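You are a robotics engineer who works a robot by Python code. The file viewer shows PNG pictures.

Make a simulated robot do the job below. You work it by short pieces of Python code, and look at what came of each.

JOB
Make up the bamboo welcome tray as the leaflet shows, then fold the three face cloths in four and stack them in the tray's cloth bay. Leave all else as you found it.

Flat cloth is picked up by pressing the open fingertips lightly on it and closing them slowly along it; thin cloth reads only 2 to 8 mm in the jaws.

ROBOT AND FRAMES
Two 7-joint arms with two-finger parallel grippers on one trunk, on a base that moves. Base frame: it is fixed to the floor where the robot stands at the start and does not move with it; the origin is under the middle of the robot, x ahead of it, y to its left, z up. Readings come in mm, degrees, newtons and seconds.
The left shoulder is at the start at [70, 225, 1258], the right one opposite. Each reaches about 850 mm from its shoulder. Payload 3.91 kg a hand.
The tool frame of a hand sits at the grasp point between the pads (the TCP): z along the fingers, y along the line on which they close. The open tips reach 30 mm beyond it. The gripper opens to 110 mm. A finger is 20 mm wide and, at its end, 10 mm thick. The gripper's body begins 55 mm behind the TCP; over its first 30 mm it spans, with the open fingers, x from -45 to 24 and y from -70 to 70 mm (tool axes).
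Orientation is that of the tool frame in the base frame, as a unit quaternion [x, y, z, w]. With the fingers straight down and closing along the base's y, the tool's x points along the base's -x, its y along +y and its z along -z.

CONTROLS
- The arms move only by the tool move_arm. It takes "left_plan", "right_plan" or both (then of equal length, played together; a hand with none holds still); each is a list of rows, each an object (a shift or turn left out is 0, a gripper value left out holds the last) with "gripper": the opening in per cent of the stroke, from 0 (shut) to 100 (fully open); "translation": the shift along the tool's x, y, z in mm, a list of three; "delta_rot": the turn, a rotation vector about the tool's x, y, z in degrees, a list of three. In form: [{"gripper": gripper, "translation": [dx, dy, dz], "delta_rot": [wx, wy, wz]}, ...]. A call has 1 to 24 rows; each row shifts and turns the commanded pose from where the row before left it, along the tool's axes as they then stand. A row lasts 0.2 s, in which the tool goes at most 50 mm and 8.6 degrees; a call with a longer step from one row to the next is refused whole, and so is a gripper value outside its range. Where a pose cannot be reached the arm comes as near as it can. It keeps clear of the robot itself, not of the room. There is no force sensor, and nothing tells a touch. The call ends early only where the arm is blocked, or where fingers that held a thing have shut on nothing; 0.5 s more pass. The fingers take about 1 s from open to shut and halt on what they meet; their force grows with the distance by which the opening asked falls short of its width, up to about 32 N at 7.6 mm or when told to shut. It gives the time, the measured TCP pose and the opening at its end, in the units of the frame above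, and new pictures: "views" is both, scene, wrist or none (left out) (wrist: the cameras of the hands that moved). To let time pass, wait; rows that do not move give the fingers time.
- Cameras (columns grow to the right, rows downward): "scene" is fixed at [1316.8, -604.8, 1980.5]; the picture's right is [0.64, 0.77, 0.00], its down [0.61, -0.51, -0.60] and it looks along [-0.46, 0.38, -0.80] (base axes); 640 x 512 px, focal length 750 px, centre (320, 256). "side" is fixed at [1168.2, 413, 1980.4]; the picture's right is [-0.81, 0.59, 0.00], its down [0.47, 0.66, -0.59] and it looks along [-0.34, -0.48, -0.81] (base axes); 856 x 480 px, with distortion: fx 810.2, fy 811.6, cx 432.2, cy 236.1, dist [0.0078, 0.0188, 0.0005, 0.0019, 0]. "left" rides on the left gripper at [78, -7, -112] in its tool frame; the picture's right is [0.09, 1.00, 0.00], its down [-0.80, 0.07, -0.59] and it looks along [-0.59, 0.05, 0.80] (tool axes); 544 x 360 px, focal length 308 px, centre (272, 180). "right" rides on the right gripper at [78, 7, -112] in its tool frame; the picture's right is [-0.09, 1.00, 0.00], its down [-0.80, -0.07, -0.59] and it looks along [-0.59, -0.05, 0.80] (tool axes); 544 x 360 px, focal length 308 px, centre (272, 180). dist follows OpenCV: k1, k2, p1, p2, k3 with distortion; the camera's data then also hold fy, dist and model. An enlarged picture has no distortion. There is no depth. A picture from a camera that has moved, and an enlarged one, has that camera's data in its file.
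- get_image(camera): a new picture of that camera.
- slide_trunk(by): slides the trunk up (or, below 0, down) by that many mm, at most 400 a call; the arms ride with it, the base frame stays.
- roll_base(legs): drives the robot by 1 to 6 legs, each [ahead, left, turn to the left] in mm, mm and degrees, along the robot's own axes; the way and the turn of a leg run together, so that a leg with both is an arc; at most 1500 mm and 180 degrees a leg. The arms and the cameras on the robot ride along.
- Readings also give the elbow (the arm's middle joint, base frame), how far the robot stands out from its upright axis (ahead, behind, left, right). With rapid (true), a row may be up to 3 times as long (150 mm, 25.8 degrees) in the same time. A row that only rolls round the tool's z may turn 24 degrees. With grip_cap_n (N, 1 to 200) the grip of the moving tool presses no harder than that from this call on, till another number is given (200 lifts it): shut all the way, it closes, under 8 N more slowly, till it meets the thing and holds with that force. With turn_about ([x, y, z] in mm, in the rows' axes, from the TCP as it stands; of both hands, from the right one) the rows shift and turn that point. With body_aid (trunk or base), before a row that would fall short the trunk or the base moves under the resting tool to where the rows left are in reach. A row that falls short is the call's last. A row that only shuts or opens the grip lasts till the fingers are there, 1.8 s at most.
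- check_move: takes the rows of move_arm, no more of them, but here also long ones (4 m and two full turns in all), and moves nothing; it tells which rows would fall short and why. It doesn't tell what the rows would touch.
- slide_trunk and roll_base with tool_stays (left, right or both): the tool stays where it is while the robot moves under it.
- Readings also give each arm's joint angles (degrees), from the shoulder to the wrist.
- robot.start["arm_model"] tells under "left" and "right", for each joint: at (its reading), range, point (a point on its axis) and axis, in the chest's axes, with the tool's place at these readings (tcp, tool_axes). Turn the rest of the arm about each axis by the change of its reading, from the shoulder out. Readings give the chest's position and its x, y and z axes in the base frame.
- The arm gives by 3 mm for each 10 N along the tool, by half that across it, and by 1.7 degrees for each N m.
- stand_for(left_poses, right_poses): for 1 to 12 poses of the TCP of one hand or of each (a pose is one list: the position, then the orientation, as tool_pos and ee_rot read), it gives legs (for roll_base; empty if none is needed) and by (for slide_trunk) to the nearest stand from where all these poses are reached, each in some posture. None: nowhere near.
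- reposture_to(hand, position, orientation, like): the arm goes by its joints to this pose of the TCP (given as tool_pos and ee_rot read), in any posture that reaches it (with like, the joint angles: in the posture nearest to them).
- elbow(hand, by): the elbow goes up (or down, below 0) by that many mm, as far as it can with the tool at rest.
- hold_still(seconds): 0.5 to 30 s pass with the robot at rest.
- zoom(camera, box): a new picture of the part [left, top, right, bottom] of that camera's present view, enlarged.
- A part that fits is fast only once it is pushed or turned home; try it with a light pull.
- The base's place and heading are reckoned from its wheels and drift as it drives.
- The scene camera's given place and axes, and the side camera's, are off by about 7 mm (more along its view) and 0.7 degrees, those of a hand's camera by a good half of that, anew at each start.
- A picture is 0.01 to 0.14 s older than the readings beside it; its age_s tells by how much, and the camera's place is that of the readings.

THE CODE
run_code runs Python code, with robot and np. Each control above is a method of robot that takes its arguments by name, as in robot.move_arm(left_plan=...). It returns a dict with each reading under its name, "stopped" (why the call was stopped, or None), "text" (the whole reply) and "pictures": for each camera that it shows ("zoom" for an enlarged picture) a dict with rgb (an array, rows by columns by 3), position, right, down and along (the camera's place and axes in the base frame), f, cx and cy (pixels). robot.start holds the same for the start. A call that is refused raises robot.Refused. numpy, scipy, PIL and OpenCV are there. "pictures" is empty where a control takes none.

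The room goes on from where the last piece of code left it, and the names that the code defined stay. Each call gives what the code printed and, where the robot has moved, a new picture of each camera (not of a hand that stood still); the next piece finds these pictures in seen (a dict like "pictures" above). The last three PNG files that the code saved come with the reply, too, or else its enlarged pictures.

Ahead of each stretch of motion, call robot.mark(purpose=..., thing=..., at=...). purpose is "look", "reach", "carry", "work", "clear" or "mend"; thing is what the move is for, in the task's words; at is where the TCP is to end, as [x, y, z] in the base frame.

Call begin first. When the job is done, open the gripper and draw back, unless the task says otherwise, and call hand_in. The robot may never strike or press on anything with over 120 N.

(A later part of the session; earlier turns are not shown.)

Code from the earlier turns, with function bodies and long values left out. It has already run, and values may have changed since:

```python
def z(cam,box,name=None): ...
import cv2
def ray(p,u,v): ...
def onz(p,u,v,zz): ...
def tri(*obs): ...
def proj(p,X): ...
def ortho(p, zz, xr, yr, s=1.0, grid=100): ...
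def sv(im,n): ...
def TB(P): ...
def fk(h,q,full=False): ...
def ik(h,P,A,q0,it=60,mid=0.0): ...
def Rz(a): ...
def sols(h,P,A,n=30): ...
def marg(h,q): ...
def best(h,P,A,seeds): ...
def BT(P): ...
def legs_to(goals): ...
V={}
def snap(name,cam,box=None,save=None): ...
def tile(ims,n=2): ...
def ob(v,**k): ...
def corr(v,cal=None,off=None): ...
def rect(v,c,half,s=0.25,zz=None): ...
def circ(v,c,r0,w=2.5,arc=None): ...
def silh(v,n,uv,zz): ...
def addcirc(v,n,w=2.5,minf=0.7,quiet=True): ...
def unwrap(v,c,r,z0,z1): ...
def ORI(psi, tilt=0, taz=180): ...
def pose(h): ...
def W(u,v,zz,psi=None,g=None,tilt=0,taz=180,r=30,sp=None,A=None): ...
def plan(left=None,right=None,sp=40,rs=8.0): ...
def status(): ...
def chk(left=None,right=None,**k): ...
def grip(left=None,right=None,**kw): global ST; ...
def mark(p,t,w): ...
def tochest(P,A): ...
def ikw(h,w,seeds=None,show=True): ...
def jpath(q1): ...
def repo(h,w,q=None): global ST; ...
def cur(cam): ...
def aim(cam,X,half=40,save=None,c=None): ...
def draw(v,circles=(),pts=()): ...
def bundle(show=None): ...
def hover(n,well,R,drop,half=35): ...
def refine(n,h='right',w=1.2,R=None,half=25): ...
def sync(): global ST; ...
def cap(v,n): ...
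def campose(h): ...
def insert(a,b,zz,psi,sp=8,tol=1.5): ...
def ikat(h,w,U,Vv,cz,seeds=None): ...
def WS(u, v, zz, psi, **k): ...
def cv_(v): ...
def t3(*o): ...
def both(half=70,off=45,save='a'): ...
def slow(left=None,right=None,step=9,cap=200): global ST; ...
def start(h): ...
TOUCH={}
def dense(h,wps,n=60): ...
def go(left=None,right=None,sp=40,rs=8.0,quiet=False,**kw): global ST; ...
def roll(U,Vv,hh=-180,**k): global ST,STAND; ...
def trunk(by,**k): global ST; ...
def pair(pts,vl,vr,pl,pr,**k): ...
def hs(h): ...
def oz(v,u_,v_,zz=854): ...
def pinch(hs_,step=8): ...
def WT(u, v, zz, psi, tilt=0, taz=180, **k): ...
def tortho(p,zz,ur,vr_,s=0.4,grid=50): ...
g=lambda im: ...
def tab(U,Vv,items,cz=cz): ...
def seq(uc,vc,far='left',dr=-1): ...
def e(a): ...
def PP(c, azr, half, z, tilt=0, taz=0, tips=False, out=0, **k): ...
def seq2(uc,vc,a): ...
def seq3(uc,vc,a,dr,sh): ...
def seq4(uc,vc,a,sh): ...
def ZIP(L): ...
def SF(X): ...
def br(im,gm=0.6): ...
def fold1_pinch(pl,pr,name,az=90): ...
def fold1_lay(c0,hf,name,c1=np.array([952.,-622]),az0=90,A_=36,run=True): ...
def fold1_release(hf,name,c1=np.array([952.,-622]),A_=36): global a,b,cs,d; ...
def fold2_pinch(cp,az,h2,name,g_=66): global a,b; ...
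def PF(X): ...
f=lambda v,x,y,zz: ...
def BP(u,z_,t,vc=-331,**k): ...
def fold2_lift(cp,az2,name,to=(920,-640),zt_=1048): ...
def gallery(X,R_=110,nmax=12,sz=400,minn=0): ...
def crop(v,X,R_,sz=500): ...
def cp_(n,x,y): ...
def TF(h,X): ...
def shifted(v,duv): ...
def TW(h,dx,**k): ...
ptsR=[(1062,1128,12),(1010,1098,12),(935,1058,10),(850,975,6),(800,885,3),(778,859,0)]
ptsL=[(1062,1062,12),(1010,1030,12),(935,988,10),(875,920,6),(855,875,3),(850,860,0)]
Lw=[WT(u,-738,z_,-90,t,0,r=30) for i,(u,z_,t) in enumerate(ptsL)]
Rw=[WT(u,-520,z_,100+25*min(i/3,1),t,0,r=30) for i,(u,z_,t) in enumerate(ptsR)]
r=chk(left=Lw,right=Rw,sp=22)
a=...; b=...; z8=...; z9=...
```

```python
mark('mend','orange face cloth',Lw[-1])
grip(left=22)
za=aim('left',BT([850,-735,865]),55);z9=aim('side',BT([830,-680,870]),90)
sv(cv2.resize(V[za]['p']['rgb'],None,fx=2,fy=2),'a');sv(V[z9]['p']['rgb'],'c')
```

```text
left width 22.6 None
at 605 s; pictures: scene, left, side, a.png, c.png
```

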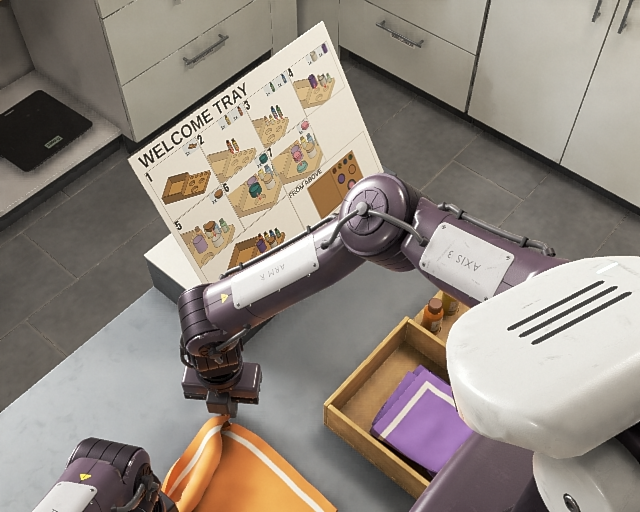

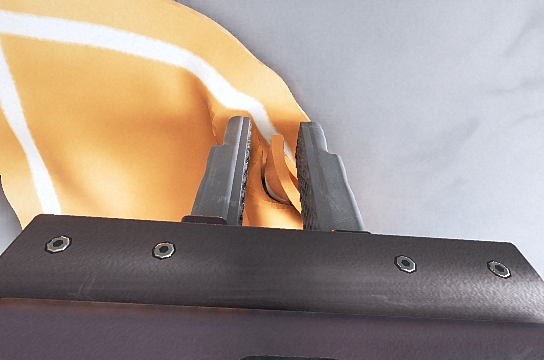

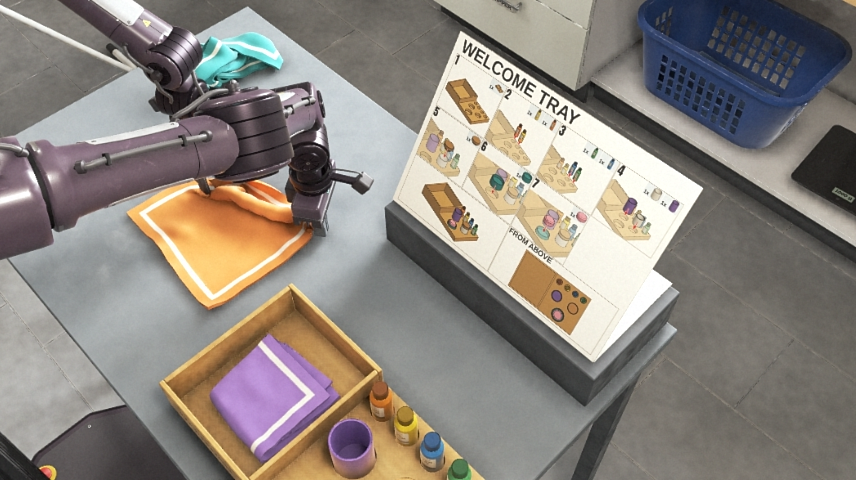

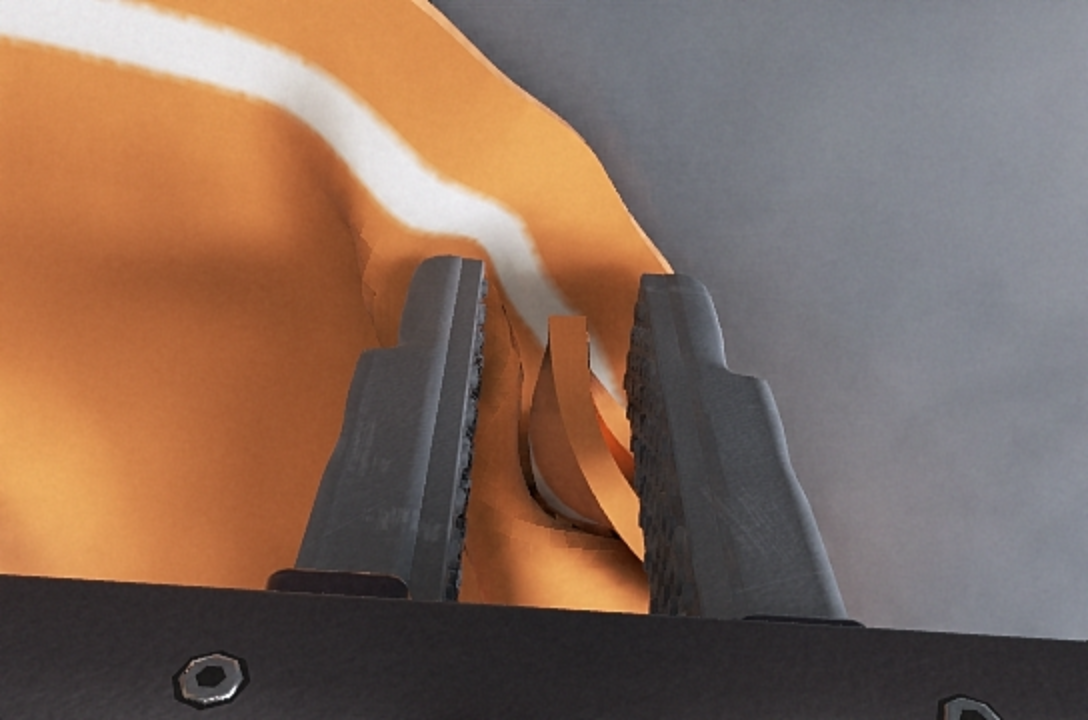

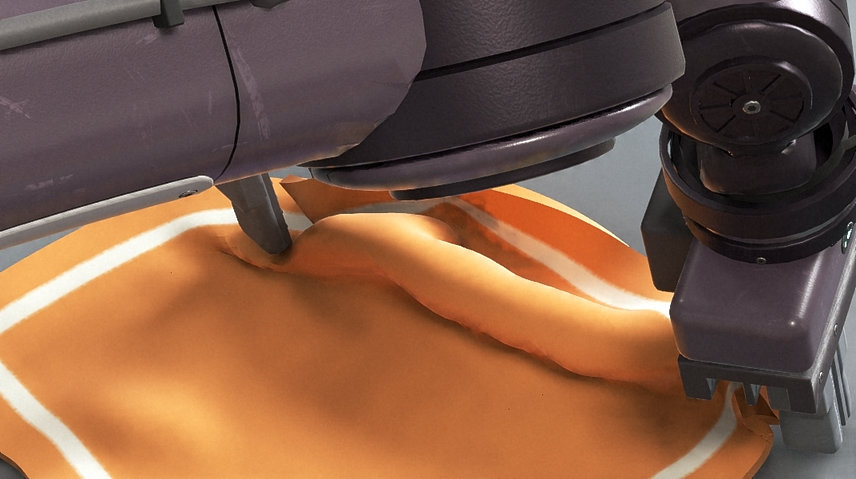

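```python
P,A=pose('left');tp=[P+A@np.array([x,y,30]) for x in (-10,10) for y in (-11.3,-21)]
sv(cv2.resize(draw(z9,pts=tp)[150:300,180:380],None,fx=4,fy=4),'c')
X=t3((za,550/2,317/2),(z9,281,182));print(X,TF('left',X))
for zz in (865,870,875,880): X=oz(za,567/2,317/2,zz);print(zz,X,TF('left',X))
```

```text
(array([ 851.1, -744.8,  868.6]), np.float64(0.9)) [ 6.7 -1.8 -9.6]
865 [ 847.5 -742.9  865. ] [ 4.7  1.8 -6. ]
870 [ 847.8 -745.6  870. ] [  7.4   1.4 -11. ]
875 [ 848.2 -748.2  875. ] [ 10.    1.1 -16. ]
880 [ 848.5 -750.9  880. ] [ 12.7   0.7 -21. ]
at 605 s; pictures: c.png
```

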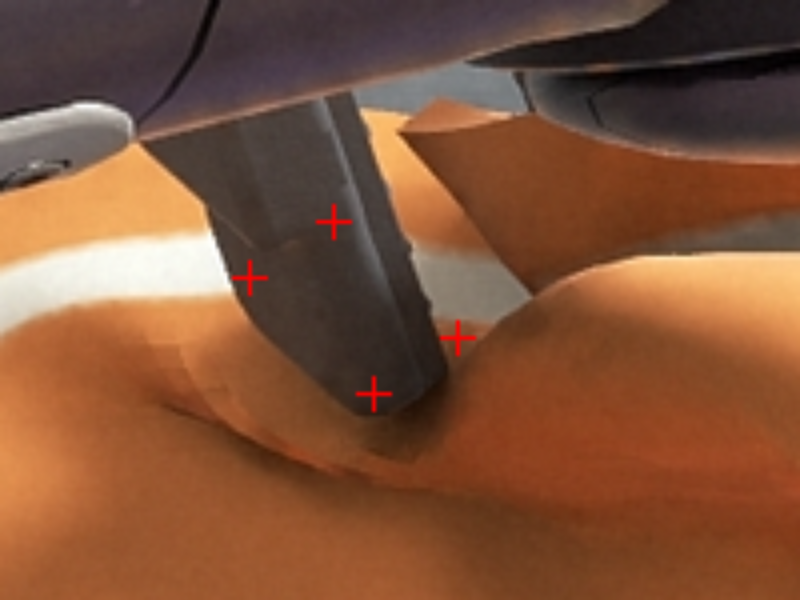

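```python
Lw=[WT(848,-741,866,-90,0,0,g=22)]
go(left=Lw,sp=8);grip(left=0)
Lw=[WT(825,-748,885,-90,0,0,r=10),WT(805,-756,880,-90,0,0)]
mark('mend','orange face cloth',WT(765,-765,862,-90))
go(left=Lw,sp=12)
za=hs('left');z9=aim('side',BT([830,-680,870]),110)
sv(cv2.resize(V[za]['p']['rgb'],None,fx=2,fy=2),'a');sv(V[z9]['p']['rgb'],'c')
```

```text
left 1 rows, err [-1.  -0.5 -0.1] w 22.6
left width 4.6 None
left 6 rows, err [ 0.2 -0.2 -0.4] w 4.6
at 612 s; pictures: scene, left, side, a.png, c.png
```

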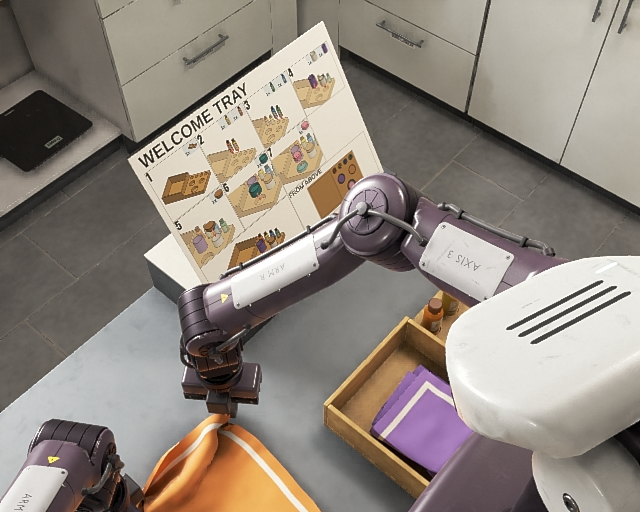

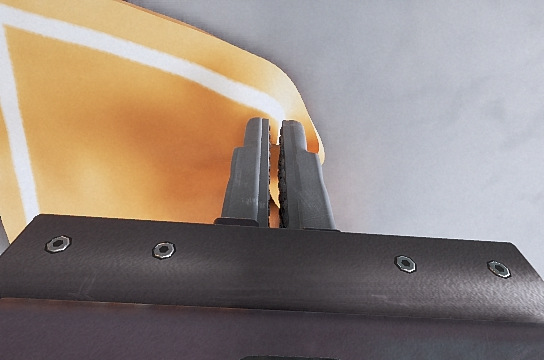

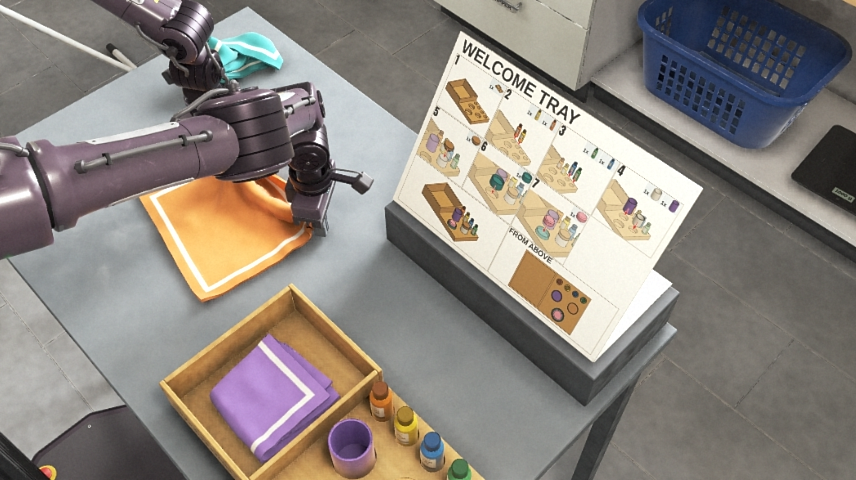

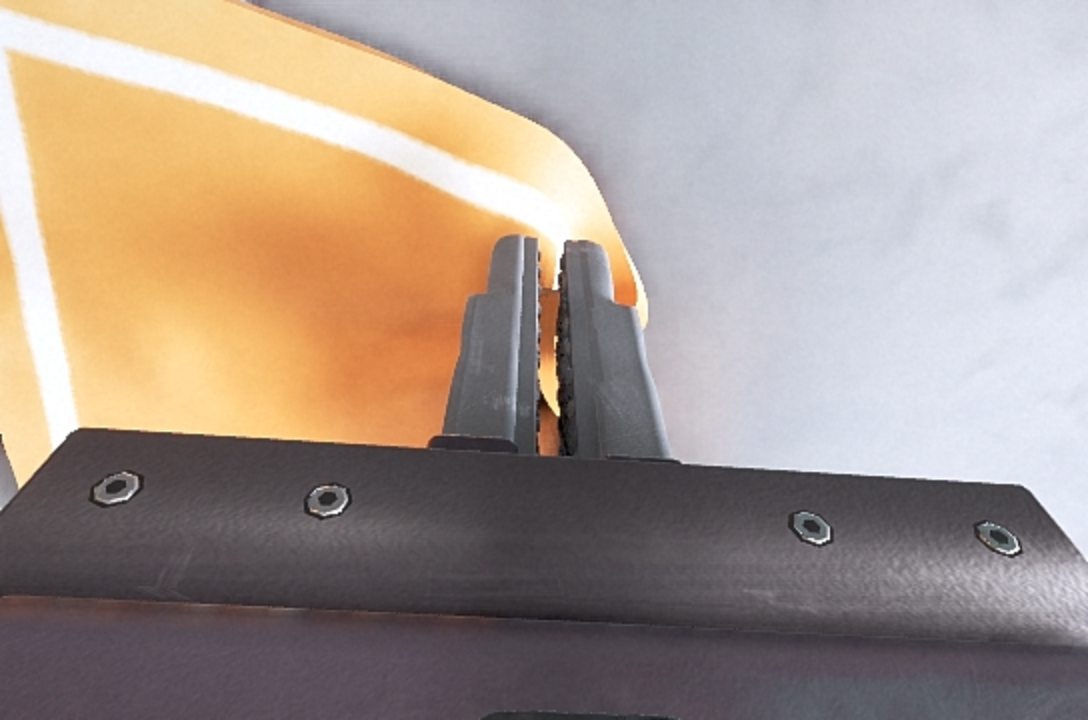

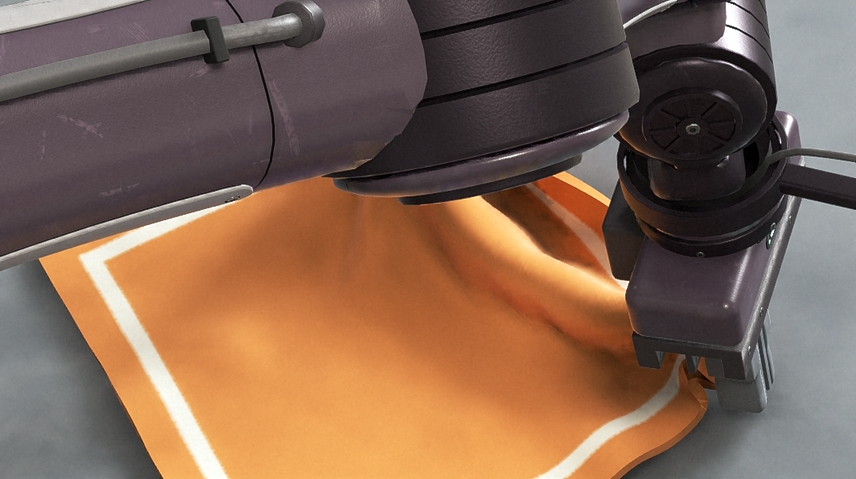

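```python
grip(left=26)
za=aim('left',BT([805,-750,870]),55);z9=aim('scene',BT([810,-690,870]),80)
sv(cv2.resize(V[za]['p']['rgb'],None,fx=2,fy=2),'a');sv(V[z9]['p']['rgb'],'c')
```

```text
left width 25.6 None
at 613 s; pictures: scene, left, side, a.png, c.png
```

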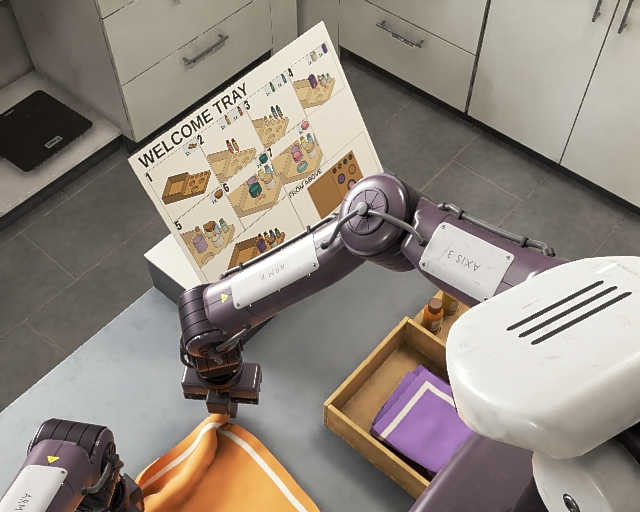

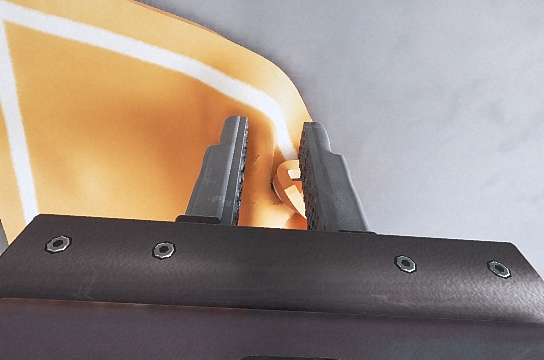

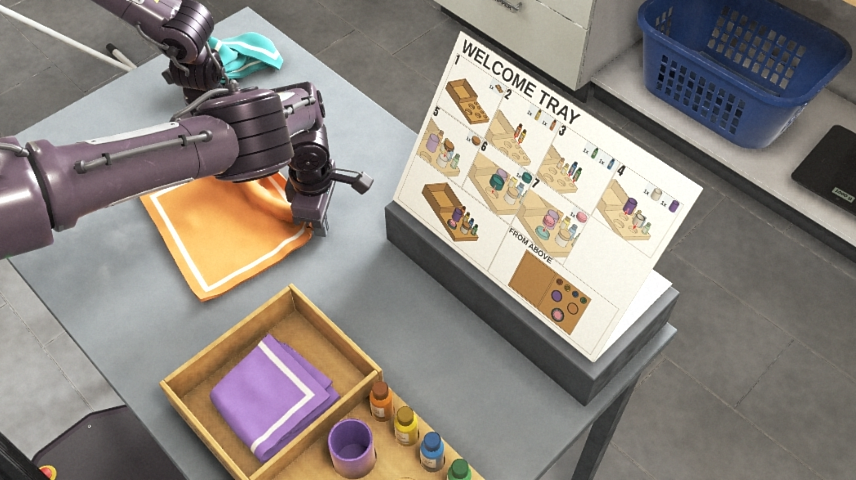

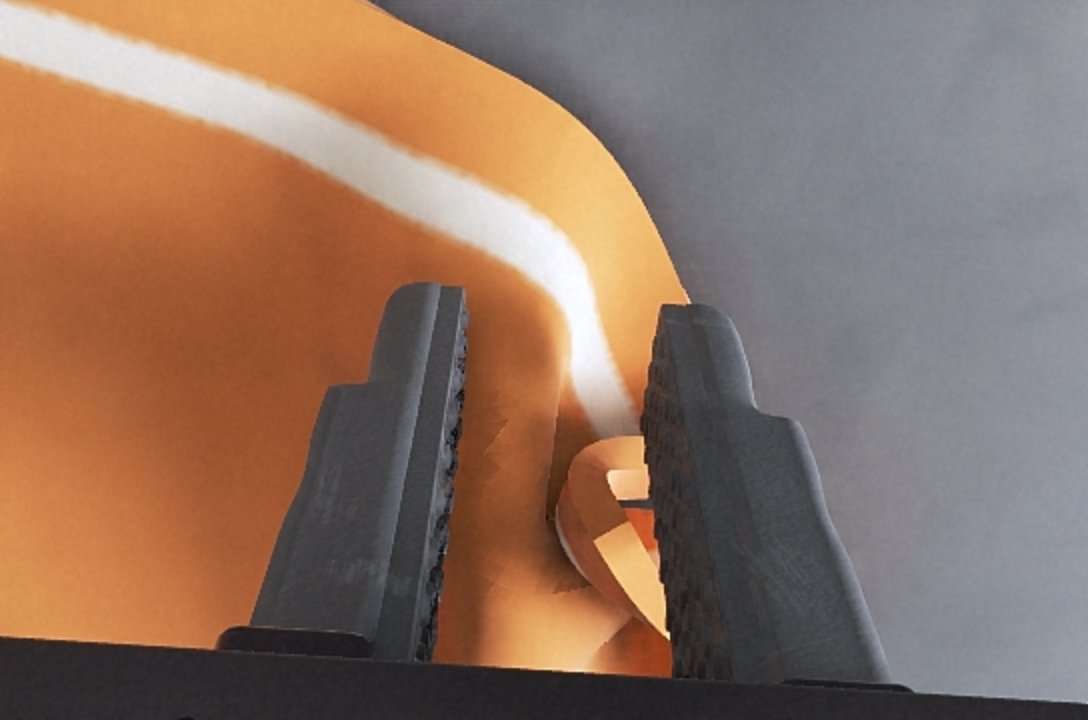

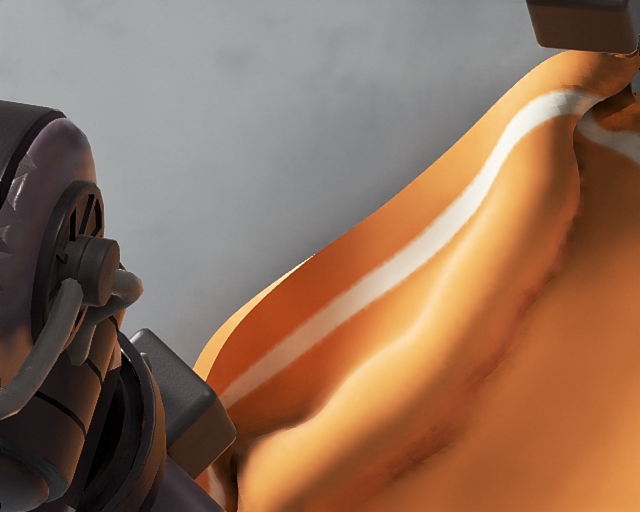

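```python
Lw=[WT(790,-752,925,-90,0,0,g=34)]
go(left=Lw,sp=18)
za=aim('left',BT([795,-735,870]),55);z9=aim('scene',BT([800,-720,870]),60);z8=aim('side',BT([800,-720,870]),60)
sv(cv2.resize(V[za]['p']['rgb'],None,fx=2,fy=2),'a');sv(tile([V[z9]['p']['rgb'],V[z8]['p']['rgb']]),'c')
```

```text
left 4 rows, err [-0.1  0.1 -0.3] w 33.9
at 614 s; pictures: scene, left, side, a.png, c.png
```

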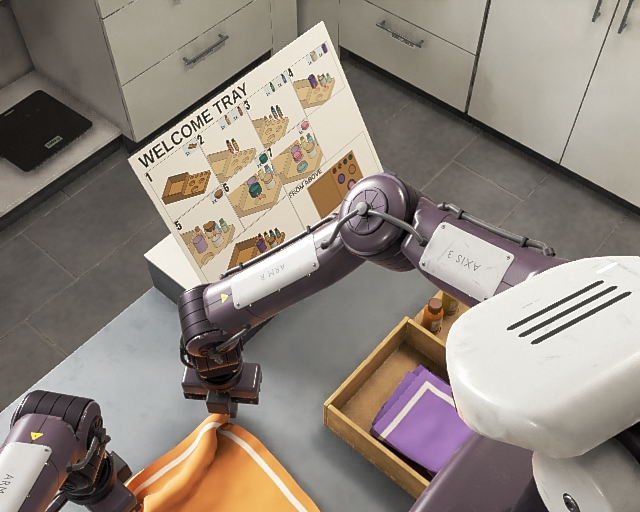

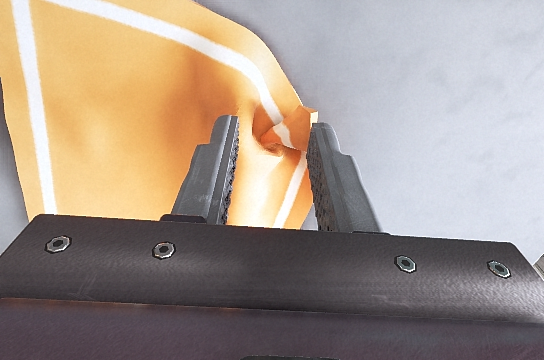

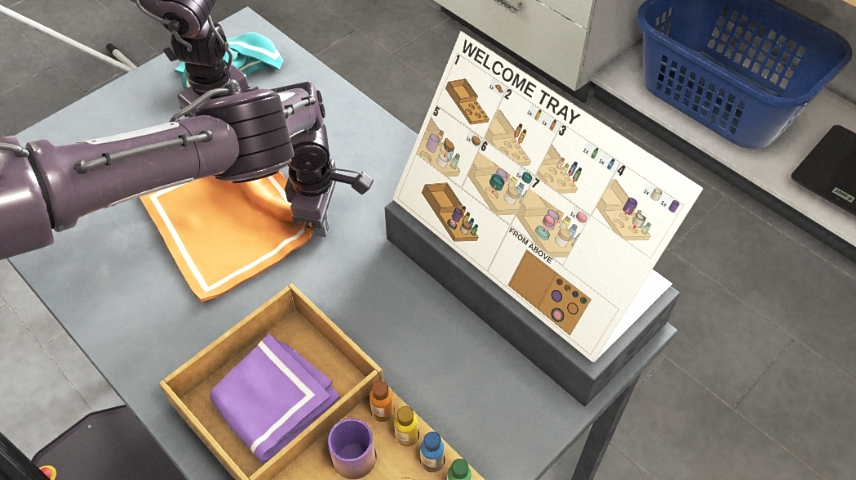

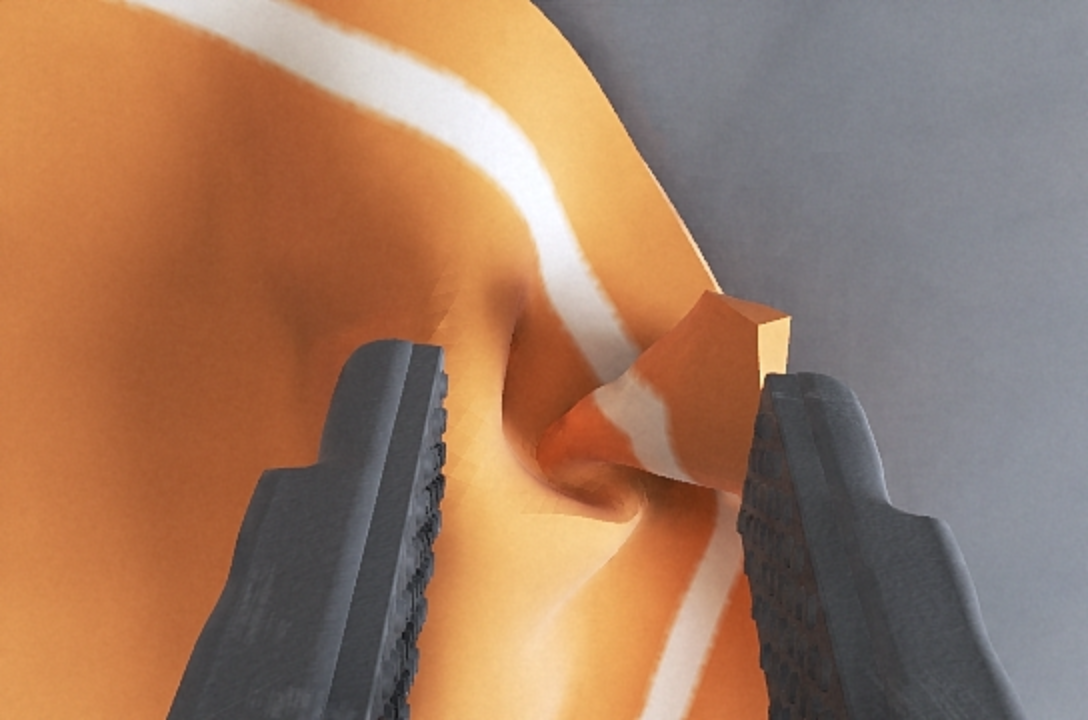

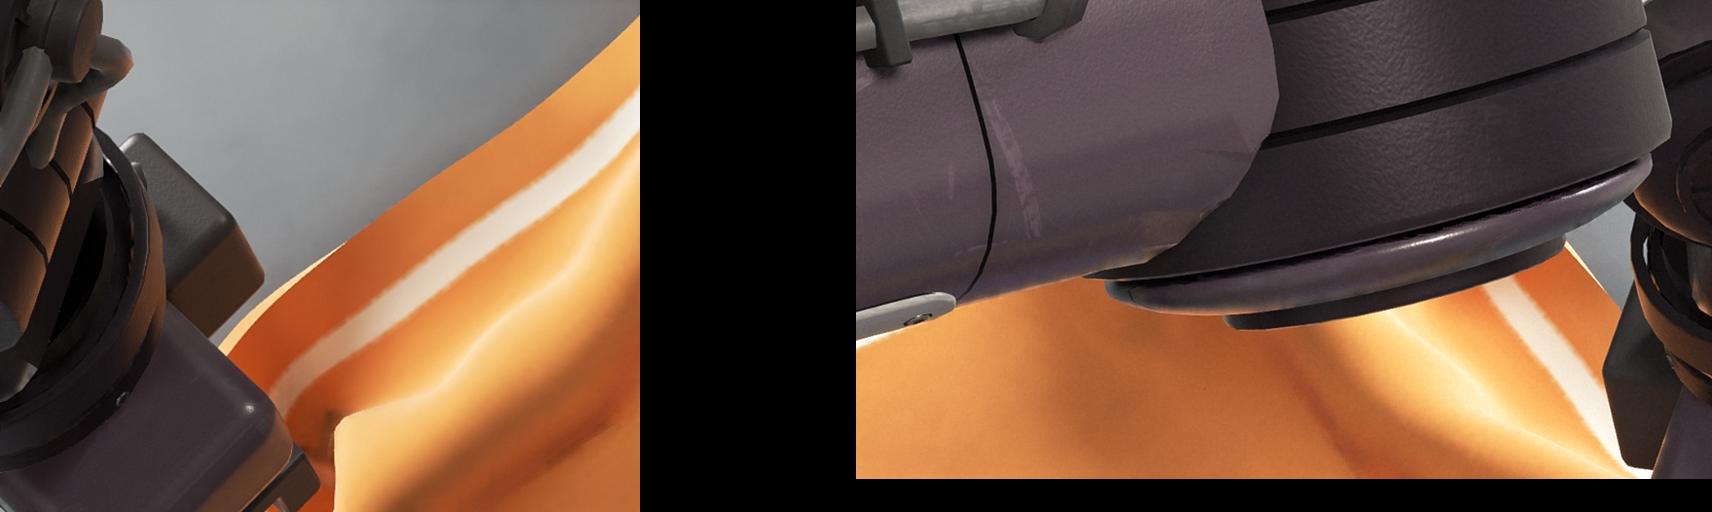

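```python
za0=za
print([oz(za0,774/2,320/2,zz) for zz in (870,885,900)])
Lw=[WT(768,-745,912,-90,0,0,g=30)]
go(left=Lw,sp=14)
za=aim('left',BT([775,-735,875]),45)
sv(cv2.resize(V[za]['p']['rgb'],None,fx=2,fy=2),'a')
```

```text
[array([ 761.7, -744.7,  870. ]), array([ 764.5, -751.1,  885. ]), array([ 767.3, -757.4,  900. ])]
left 2 rows, err [-0.1  0.3 -0.1] w 30.1
at 616 s; pictures: scene, left, side, a.png
```

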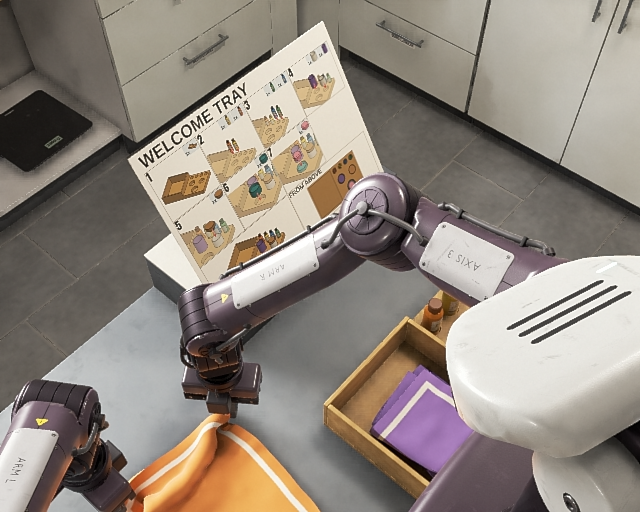

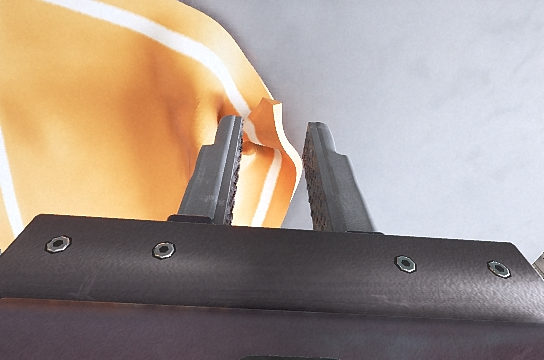

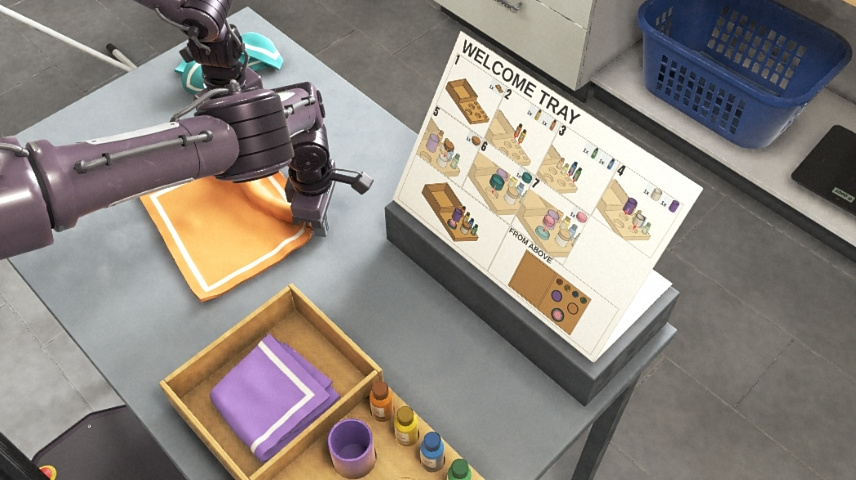

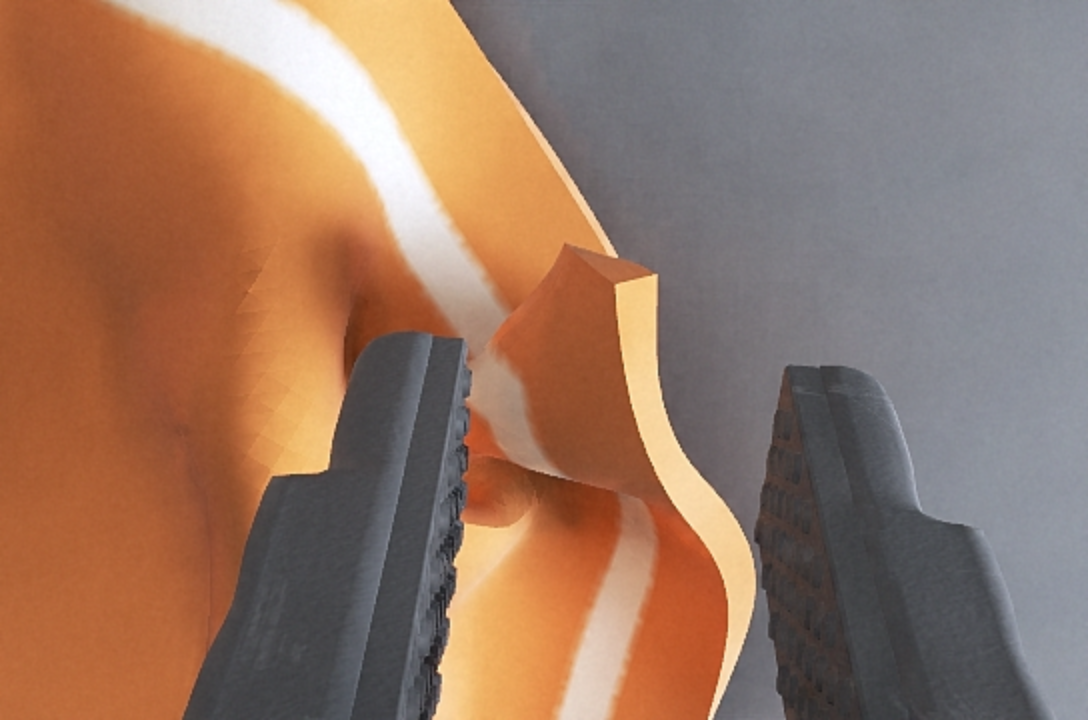

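```python
print(t3((za0,757/2,324/2),(za,616/2,284/2)),t3((za0,790/2,317/2),(za,657/2,275/2)))
print('side node',t3((za0,708/2,291/2),(za,566/2,244/2)))
print('stripe',t3((za0,631/2,371/2),(za,492/2,345/2)),t3((za0,692/2,483/2),(za,563/2,477/2)))
print('ridge end',t3((za0,640/2,512/2),(za,535/2,512/2)))
```

```text
(array([ 768.1, -753.6,  892.9]), np.float64(0.1)) (array([ 763.7, -754.5,  891.7]), np.float64(0.0))
side node (array([ 773.8, -753.3,  882.3]), np.float64(0.0))
stripe (array([ 782.1, -734.8,  870.7]), np.float64(0.1)) (array([ 772. , -723.3,  883. ]), np.float64(0.1))
ridge end (array([ 775.3, -694.3,  844.7]), np.float64(0.2))
at 616 s; pictures: none, as the robot has not moved
```

```python
Lw=[WT(768.5,-748,879,-90,0,0,g=24)]
mark('mend','orange face cloth',Lw[-1])
go(left=Lw,sp=12);grip(left=0)
Lw=[WT(790,-754,935,-90,0,0,r=30),WT(850,-760,990,-90,0,0)]
Rw=[WT(792,-519,925,120,0,0,r=30),WT(850,-518,990,110,0,0)]
go(left=Lw,right=Rw,sp=20)
a=hs('left');z9=aim('side',BT([900,-640,900]),150);z8=aim('scene',BT([880,-600,900]),170)
sv(cv2.resize(V[a]['p']['rgb'],None,fx=2,fy=2),'a');sv(tile([V[z9]['p']['rgb'],V[z8]['p']['rgb']]),'c')
```

```text
left 4 rows, err [-0.7  0.3 -0.3] w 24.2
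left width 3.8 None
left 9 rows, err [ 0.6 -0.2 -0.3] w 3.8
right 9 rows, err [-0.4  0.   0.1] w 2.6
at 624 s; pictures: scene, right, left, side, a.png, c.png
```

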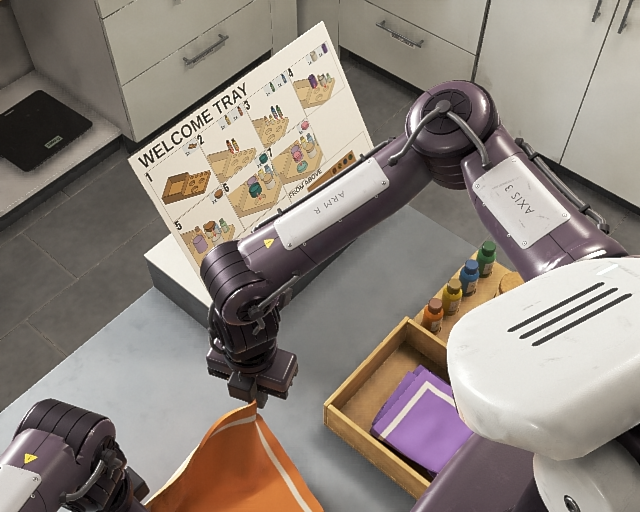

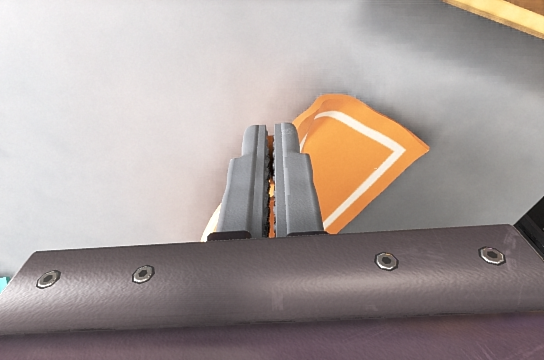

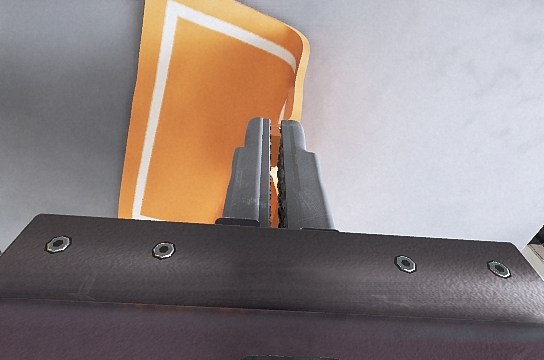

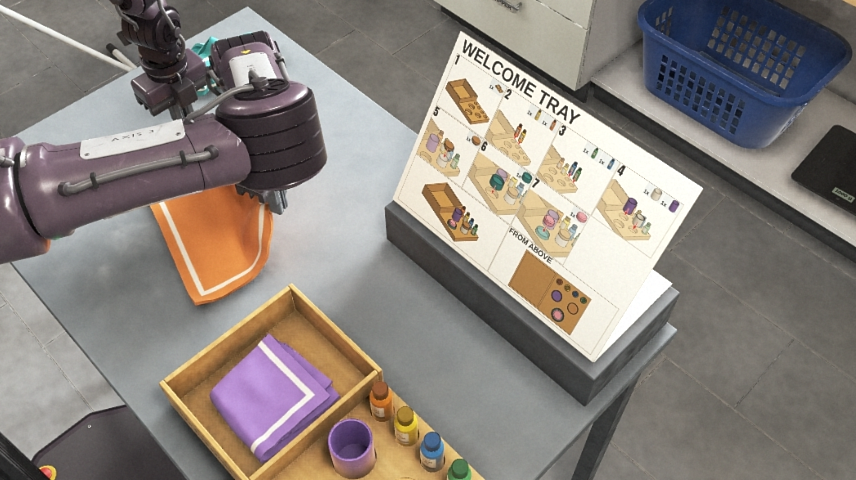

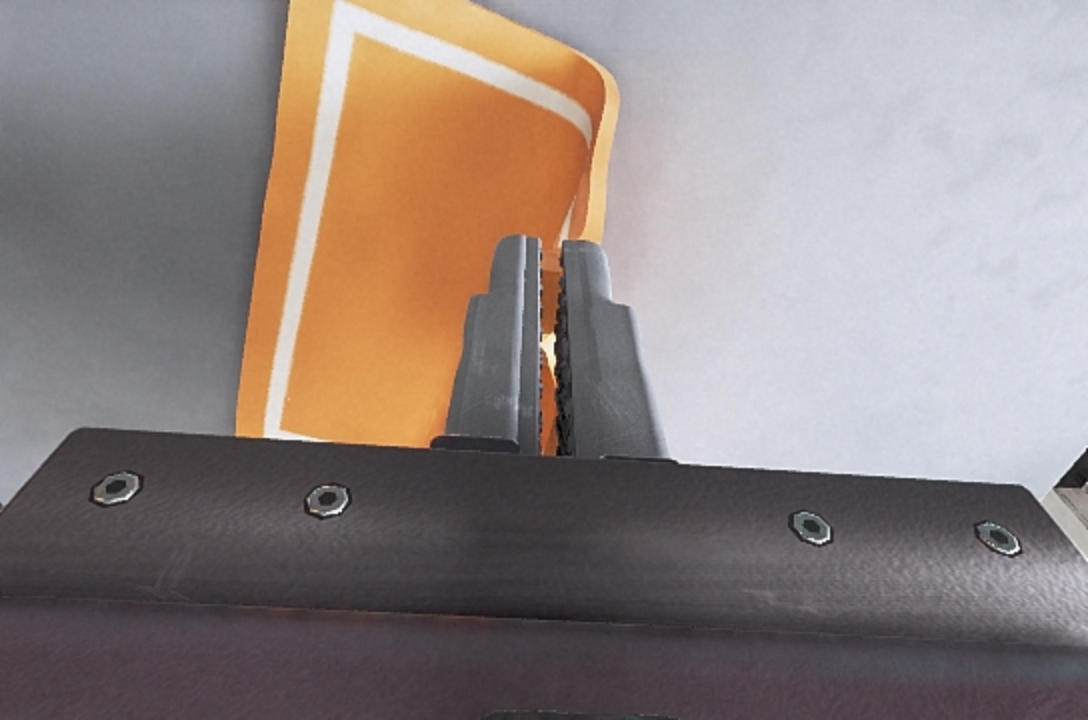

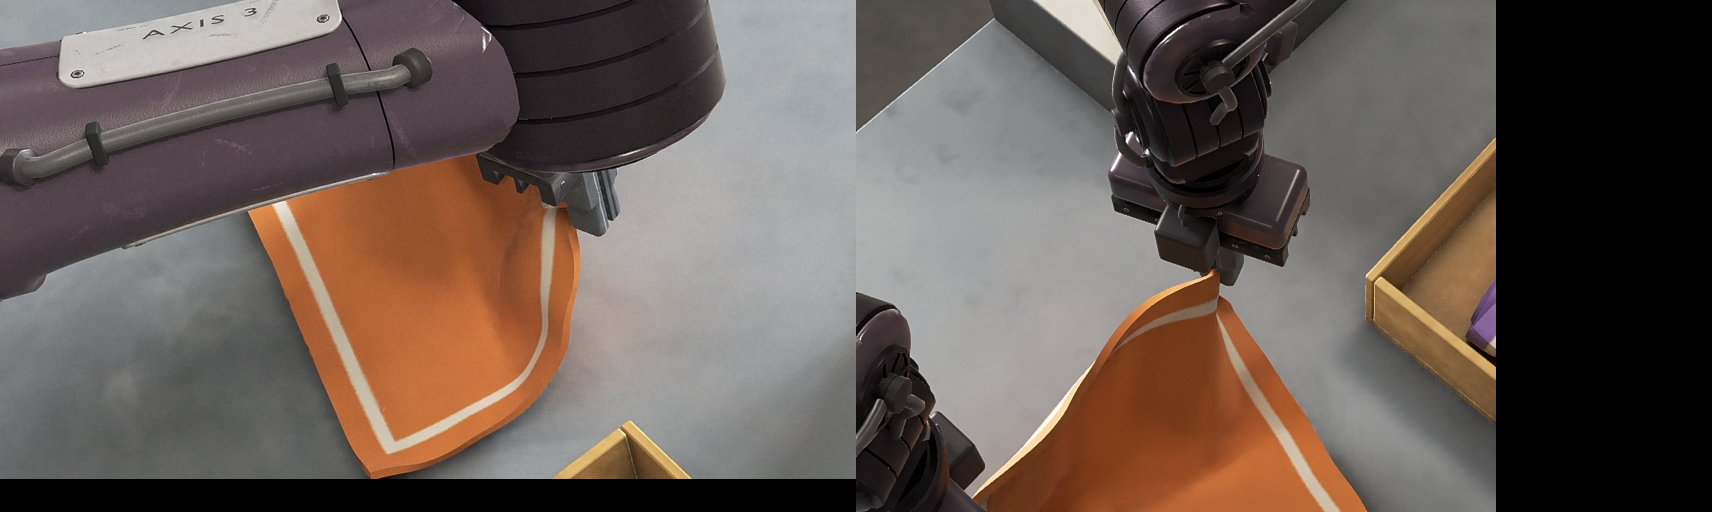

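```python
import inspect
status()
```

```text
left [ 850.6 -760.2 1019.7] psi 270.1 tilt 0.1 w 3.8 [  93.   27. -119.   97.  -62.   -1.   69.] elb [ 964. -989. 1420.]
right [ 849.6 -518.  1020.1] psi 110.4 tilt 0.0 w 2.6 [  92.   29. -117.   97.  -64.   -2.   46.] elb [ 969. -288. 1413.]
t 624.2 stopped None
at 624 s; pictures: none, as the robot has not moved
```

```python
s1=aim('scene',BT([850,-700,880]),330); s2=aim('side',BT([850,-700,880]),330)
sv(V[s1]['p']['rgb'],'a');sv(V[s2]['p']['rgb'],'b')
l=hs('left');r=hs('right')
sv(tile([V[l]['p']['rgb'],V[r]['p']['rgb']]),'c')
print(s1,s2,l,r,TOUCH)
```

```text
v315 v316 v317 v318 {'left': False, 'right': False}
at 625 s; pictures: a.png, b.png, c.png
```

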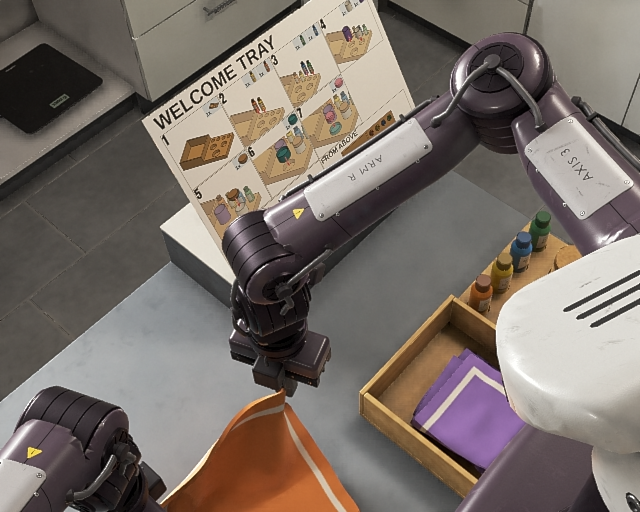

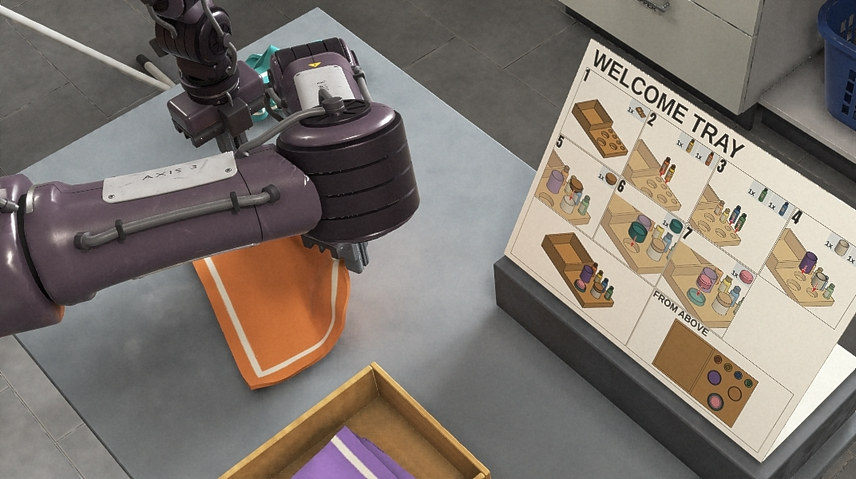

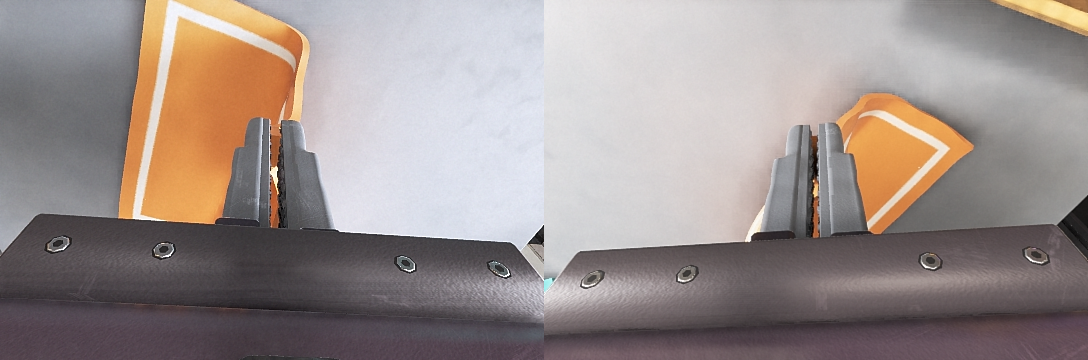

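```python
print(oz('v316',251,388),oz('v316',258,375),oz('v318',974-544,146),oz('v318',948-544,147))
print(oz('v317',118,218),oz('v317',135,213),oz('v317',171,5),oz('v317',146,0))
sv(tile([tortho(cv_('v317'),854,(750,1100),(-900,-450),s=0.7),tortho(cv_('v316'),854,(750,1100),(-900,-450),s=0.7)]),'a')
```

```text
[1017.5 -552.8  854. ] [ 999.8 -562.7  854. ] [1024.3 -554.1  854. ] [ 999.6 -562.   854. ]
[1018.3 -561.6  854. ] [ 996.7 -571.6  854. ] [ 931.8 -793.7  854. ] [ 950.3 -795.4  854. ]
at 625 s; pictures: a.png
```

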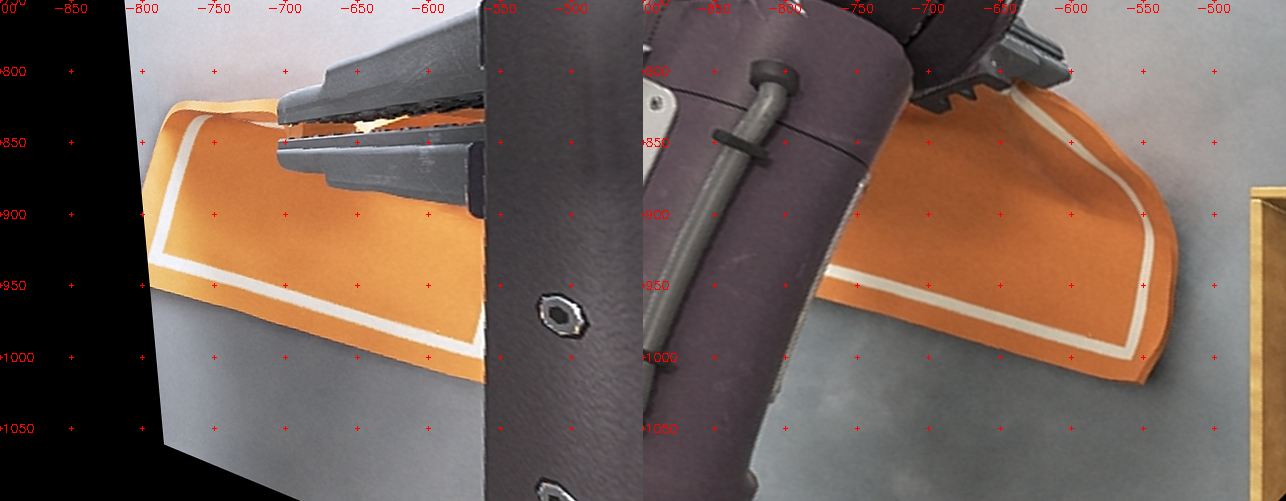

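```python
status()
Lw=[WT(790,-768,935,-95),WT(730,-778,886,-100),WT(696,-783,867,-102,r=10),WT(680,-785,863,-102,sp=12)]
Rw=[WT(815,-527,935,111),WT(772,-541,885,112),WT(745,-546,864,113,r=10),WT(730,-548,860,113,sp=12)]
r=chk(left=Lw,right=Rw,sp=20)
if 'every row' in r['text']:
    mark('work','orange face cloth',Lw[-1])
    go(left=Lw,right=Rw,sp=20)
    l=hs('left');r_=hs('right');s2=aim('side',BT([830,-690,860]),230)
    sv(tile([V[l]['p']['rgb'],V[r_]['p']['rgb']]),'a');sv(V[s2]['p']['rgb'],'b');print(l,r_,s2)
```

```text
left [ 850.6 -760.2 1019.7] psi 270.1 tilt 0.1 w 3.8 [  93.   27. -119.   97.  -62.   -1.   69.] elb [ 964. -989. 1420.]
right [ 849.6 -518.  1020.1] psi 110.4 tilt 0.0 w 2.6 [  92.   29. -117.   97.  -64.   -2.   46.] elb [ 969. -288. 1413.]
t 624.2 stopped None
13 rows: left hand would fall short: row 12, 13 (row 12: joint 3 at its end (1 is at the shoulder); short by 10.0 mm and 0.0 degrees; another posture of the arm reaches the last pose; with body_aid the robot looks for a place from which the rows are in reach)
at 625 s; pictures: scene, side
```

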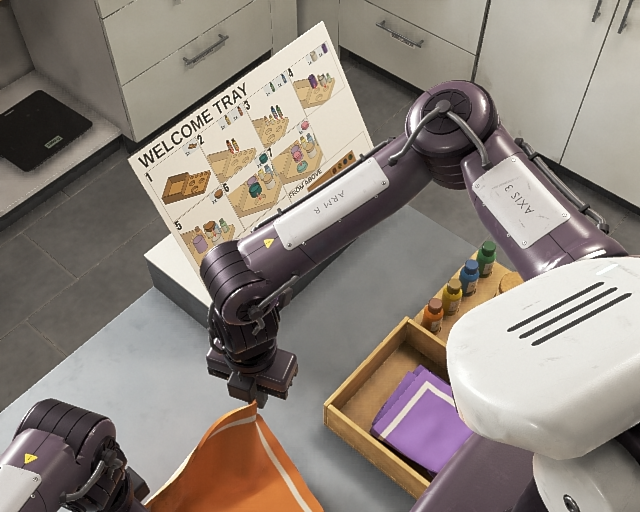

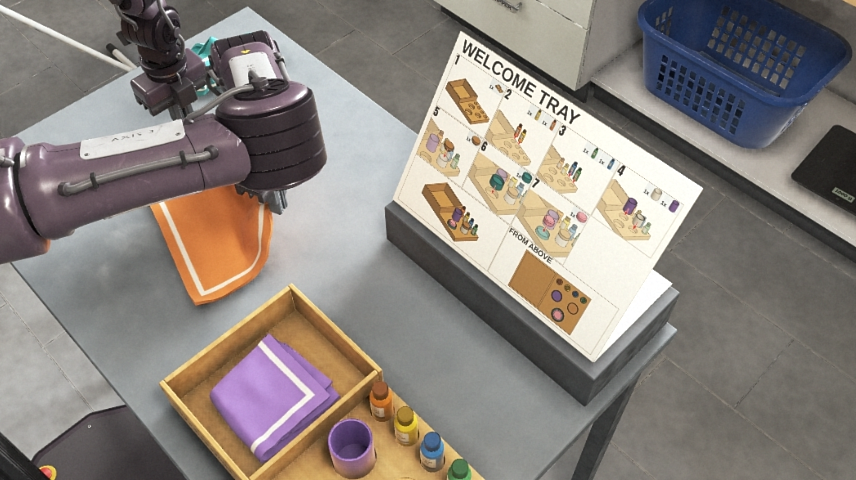

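```python
Lw=[WT(790,-768,935,-95,3),WT(732,-778,887,-100,7),WT(699,-783,868,-102,9,r=10),WT(684,-785,864,-102,10,sp=12)]
Rw=[WT(815,-527,935,111),WT(772,-541,885,112),WT(745,-546,864,113,r=10),WT(730,-548,860,113,sp=12)]
r=chk(left=Lw,right=Rw,sp=20)
if 'every row' in r['text']:
    mark('work','orange face cloth',Lw[-1])
    go(left=Lw,right=Rw,sp=20)
    l=hs('left');r_=hs('right');s2=aim('side',BT([830,-690,860]),230)
    sv(tile([V[l]['p']['rgb'],V[r_]['p']['rgb']]),'a');sv(V[s2]['p']['rgb'],'b');print(l,r_,s2)
```

```text
12 rows: every row is in reach
left 12 rows, err [-0.4  0.5  0.7] w 3.8
right 12 rows, err [-0.2  0.7 -0.1] w 2.6
v319 v320 v321
at 628 s; pictures: scene, right, left, side, a.png, b.png
```

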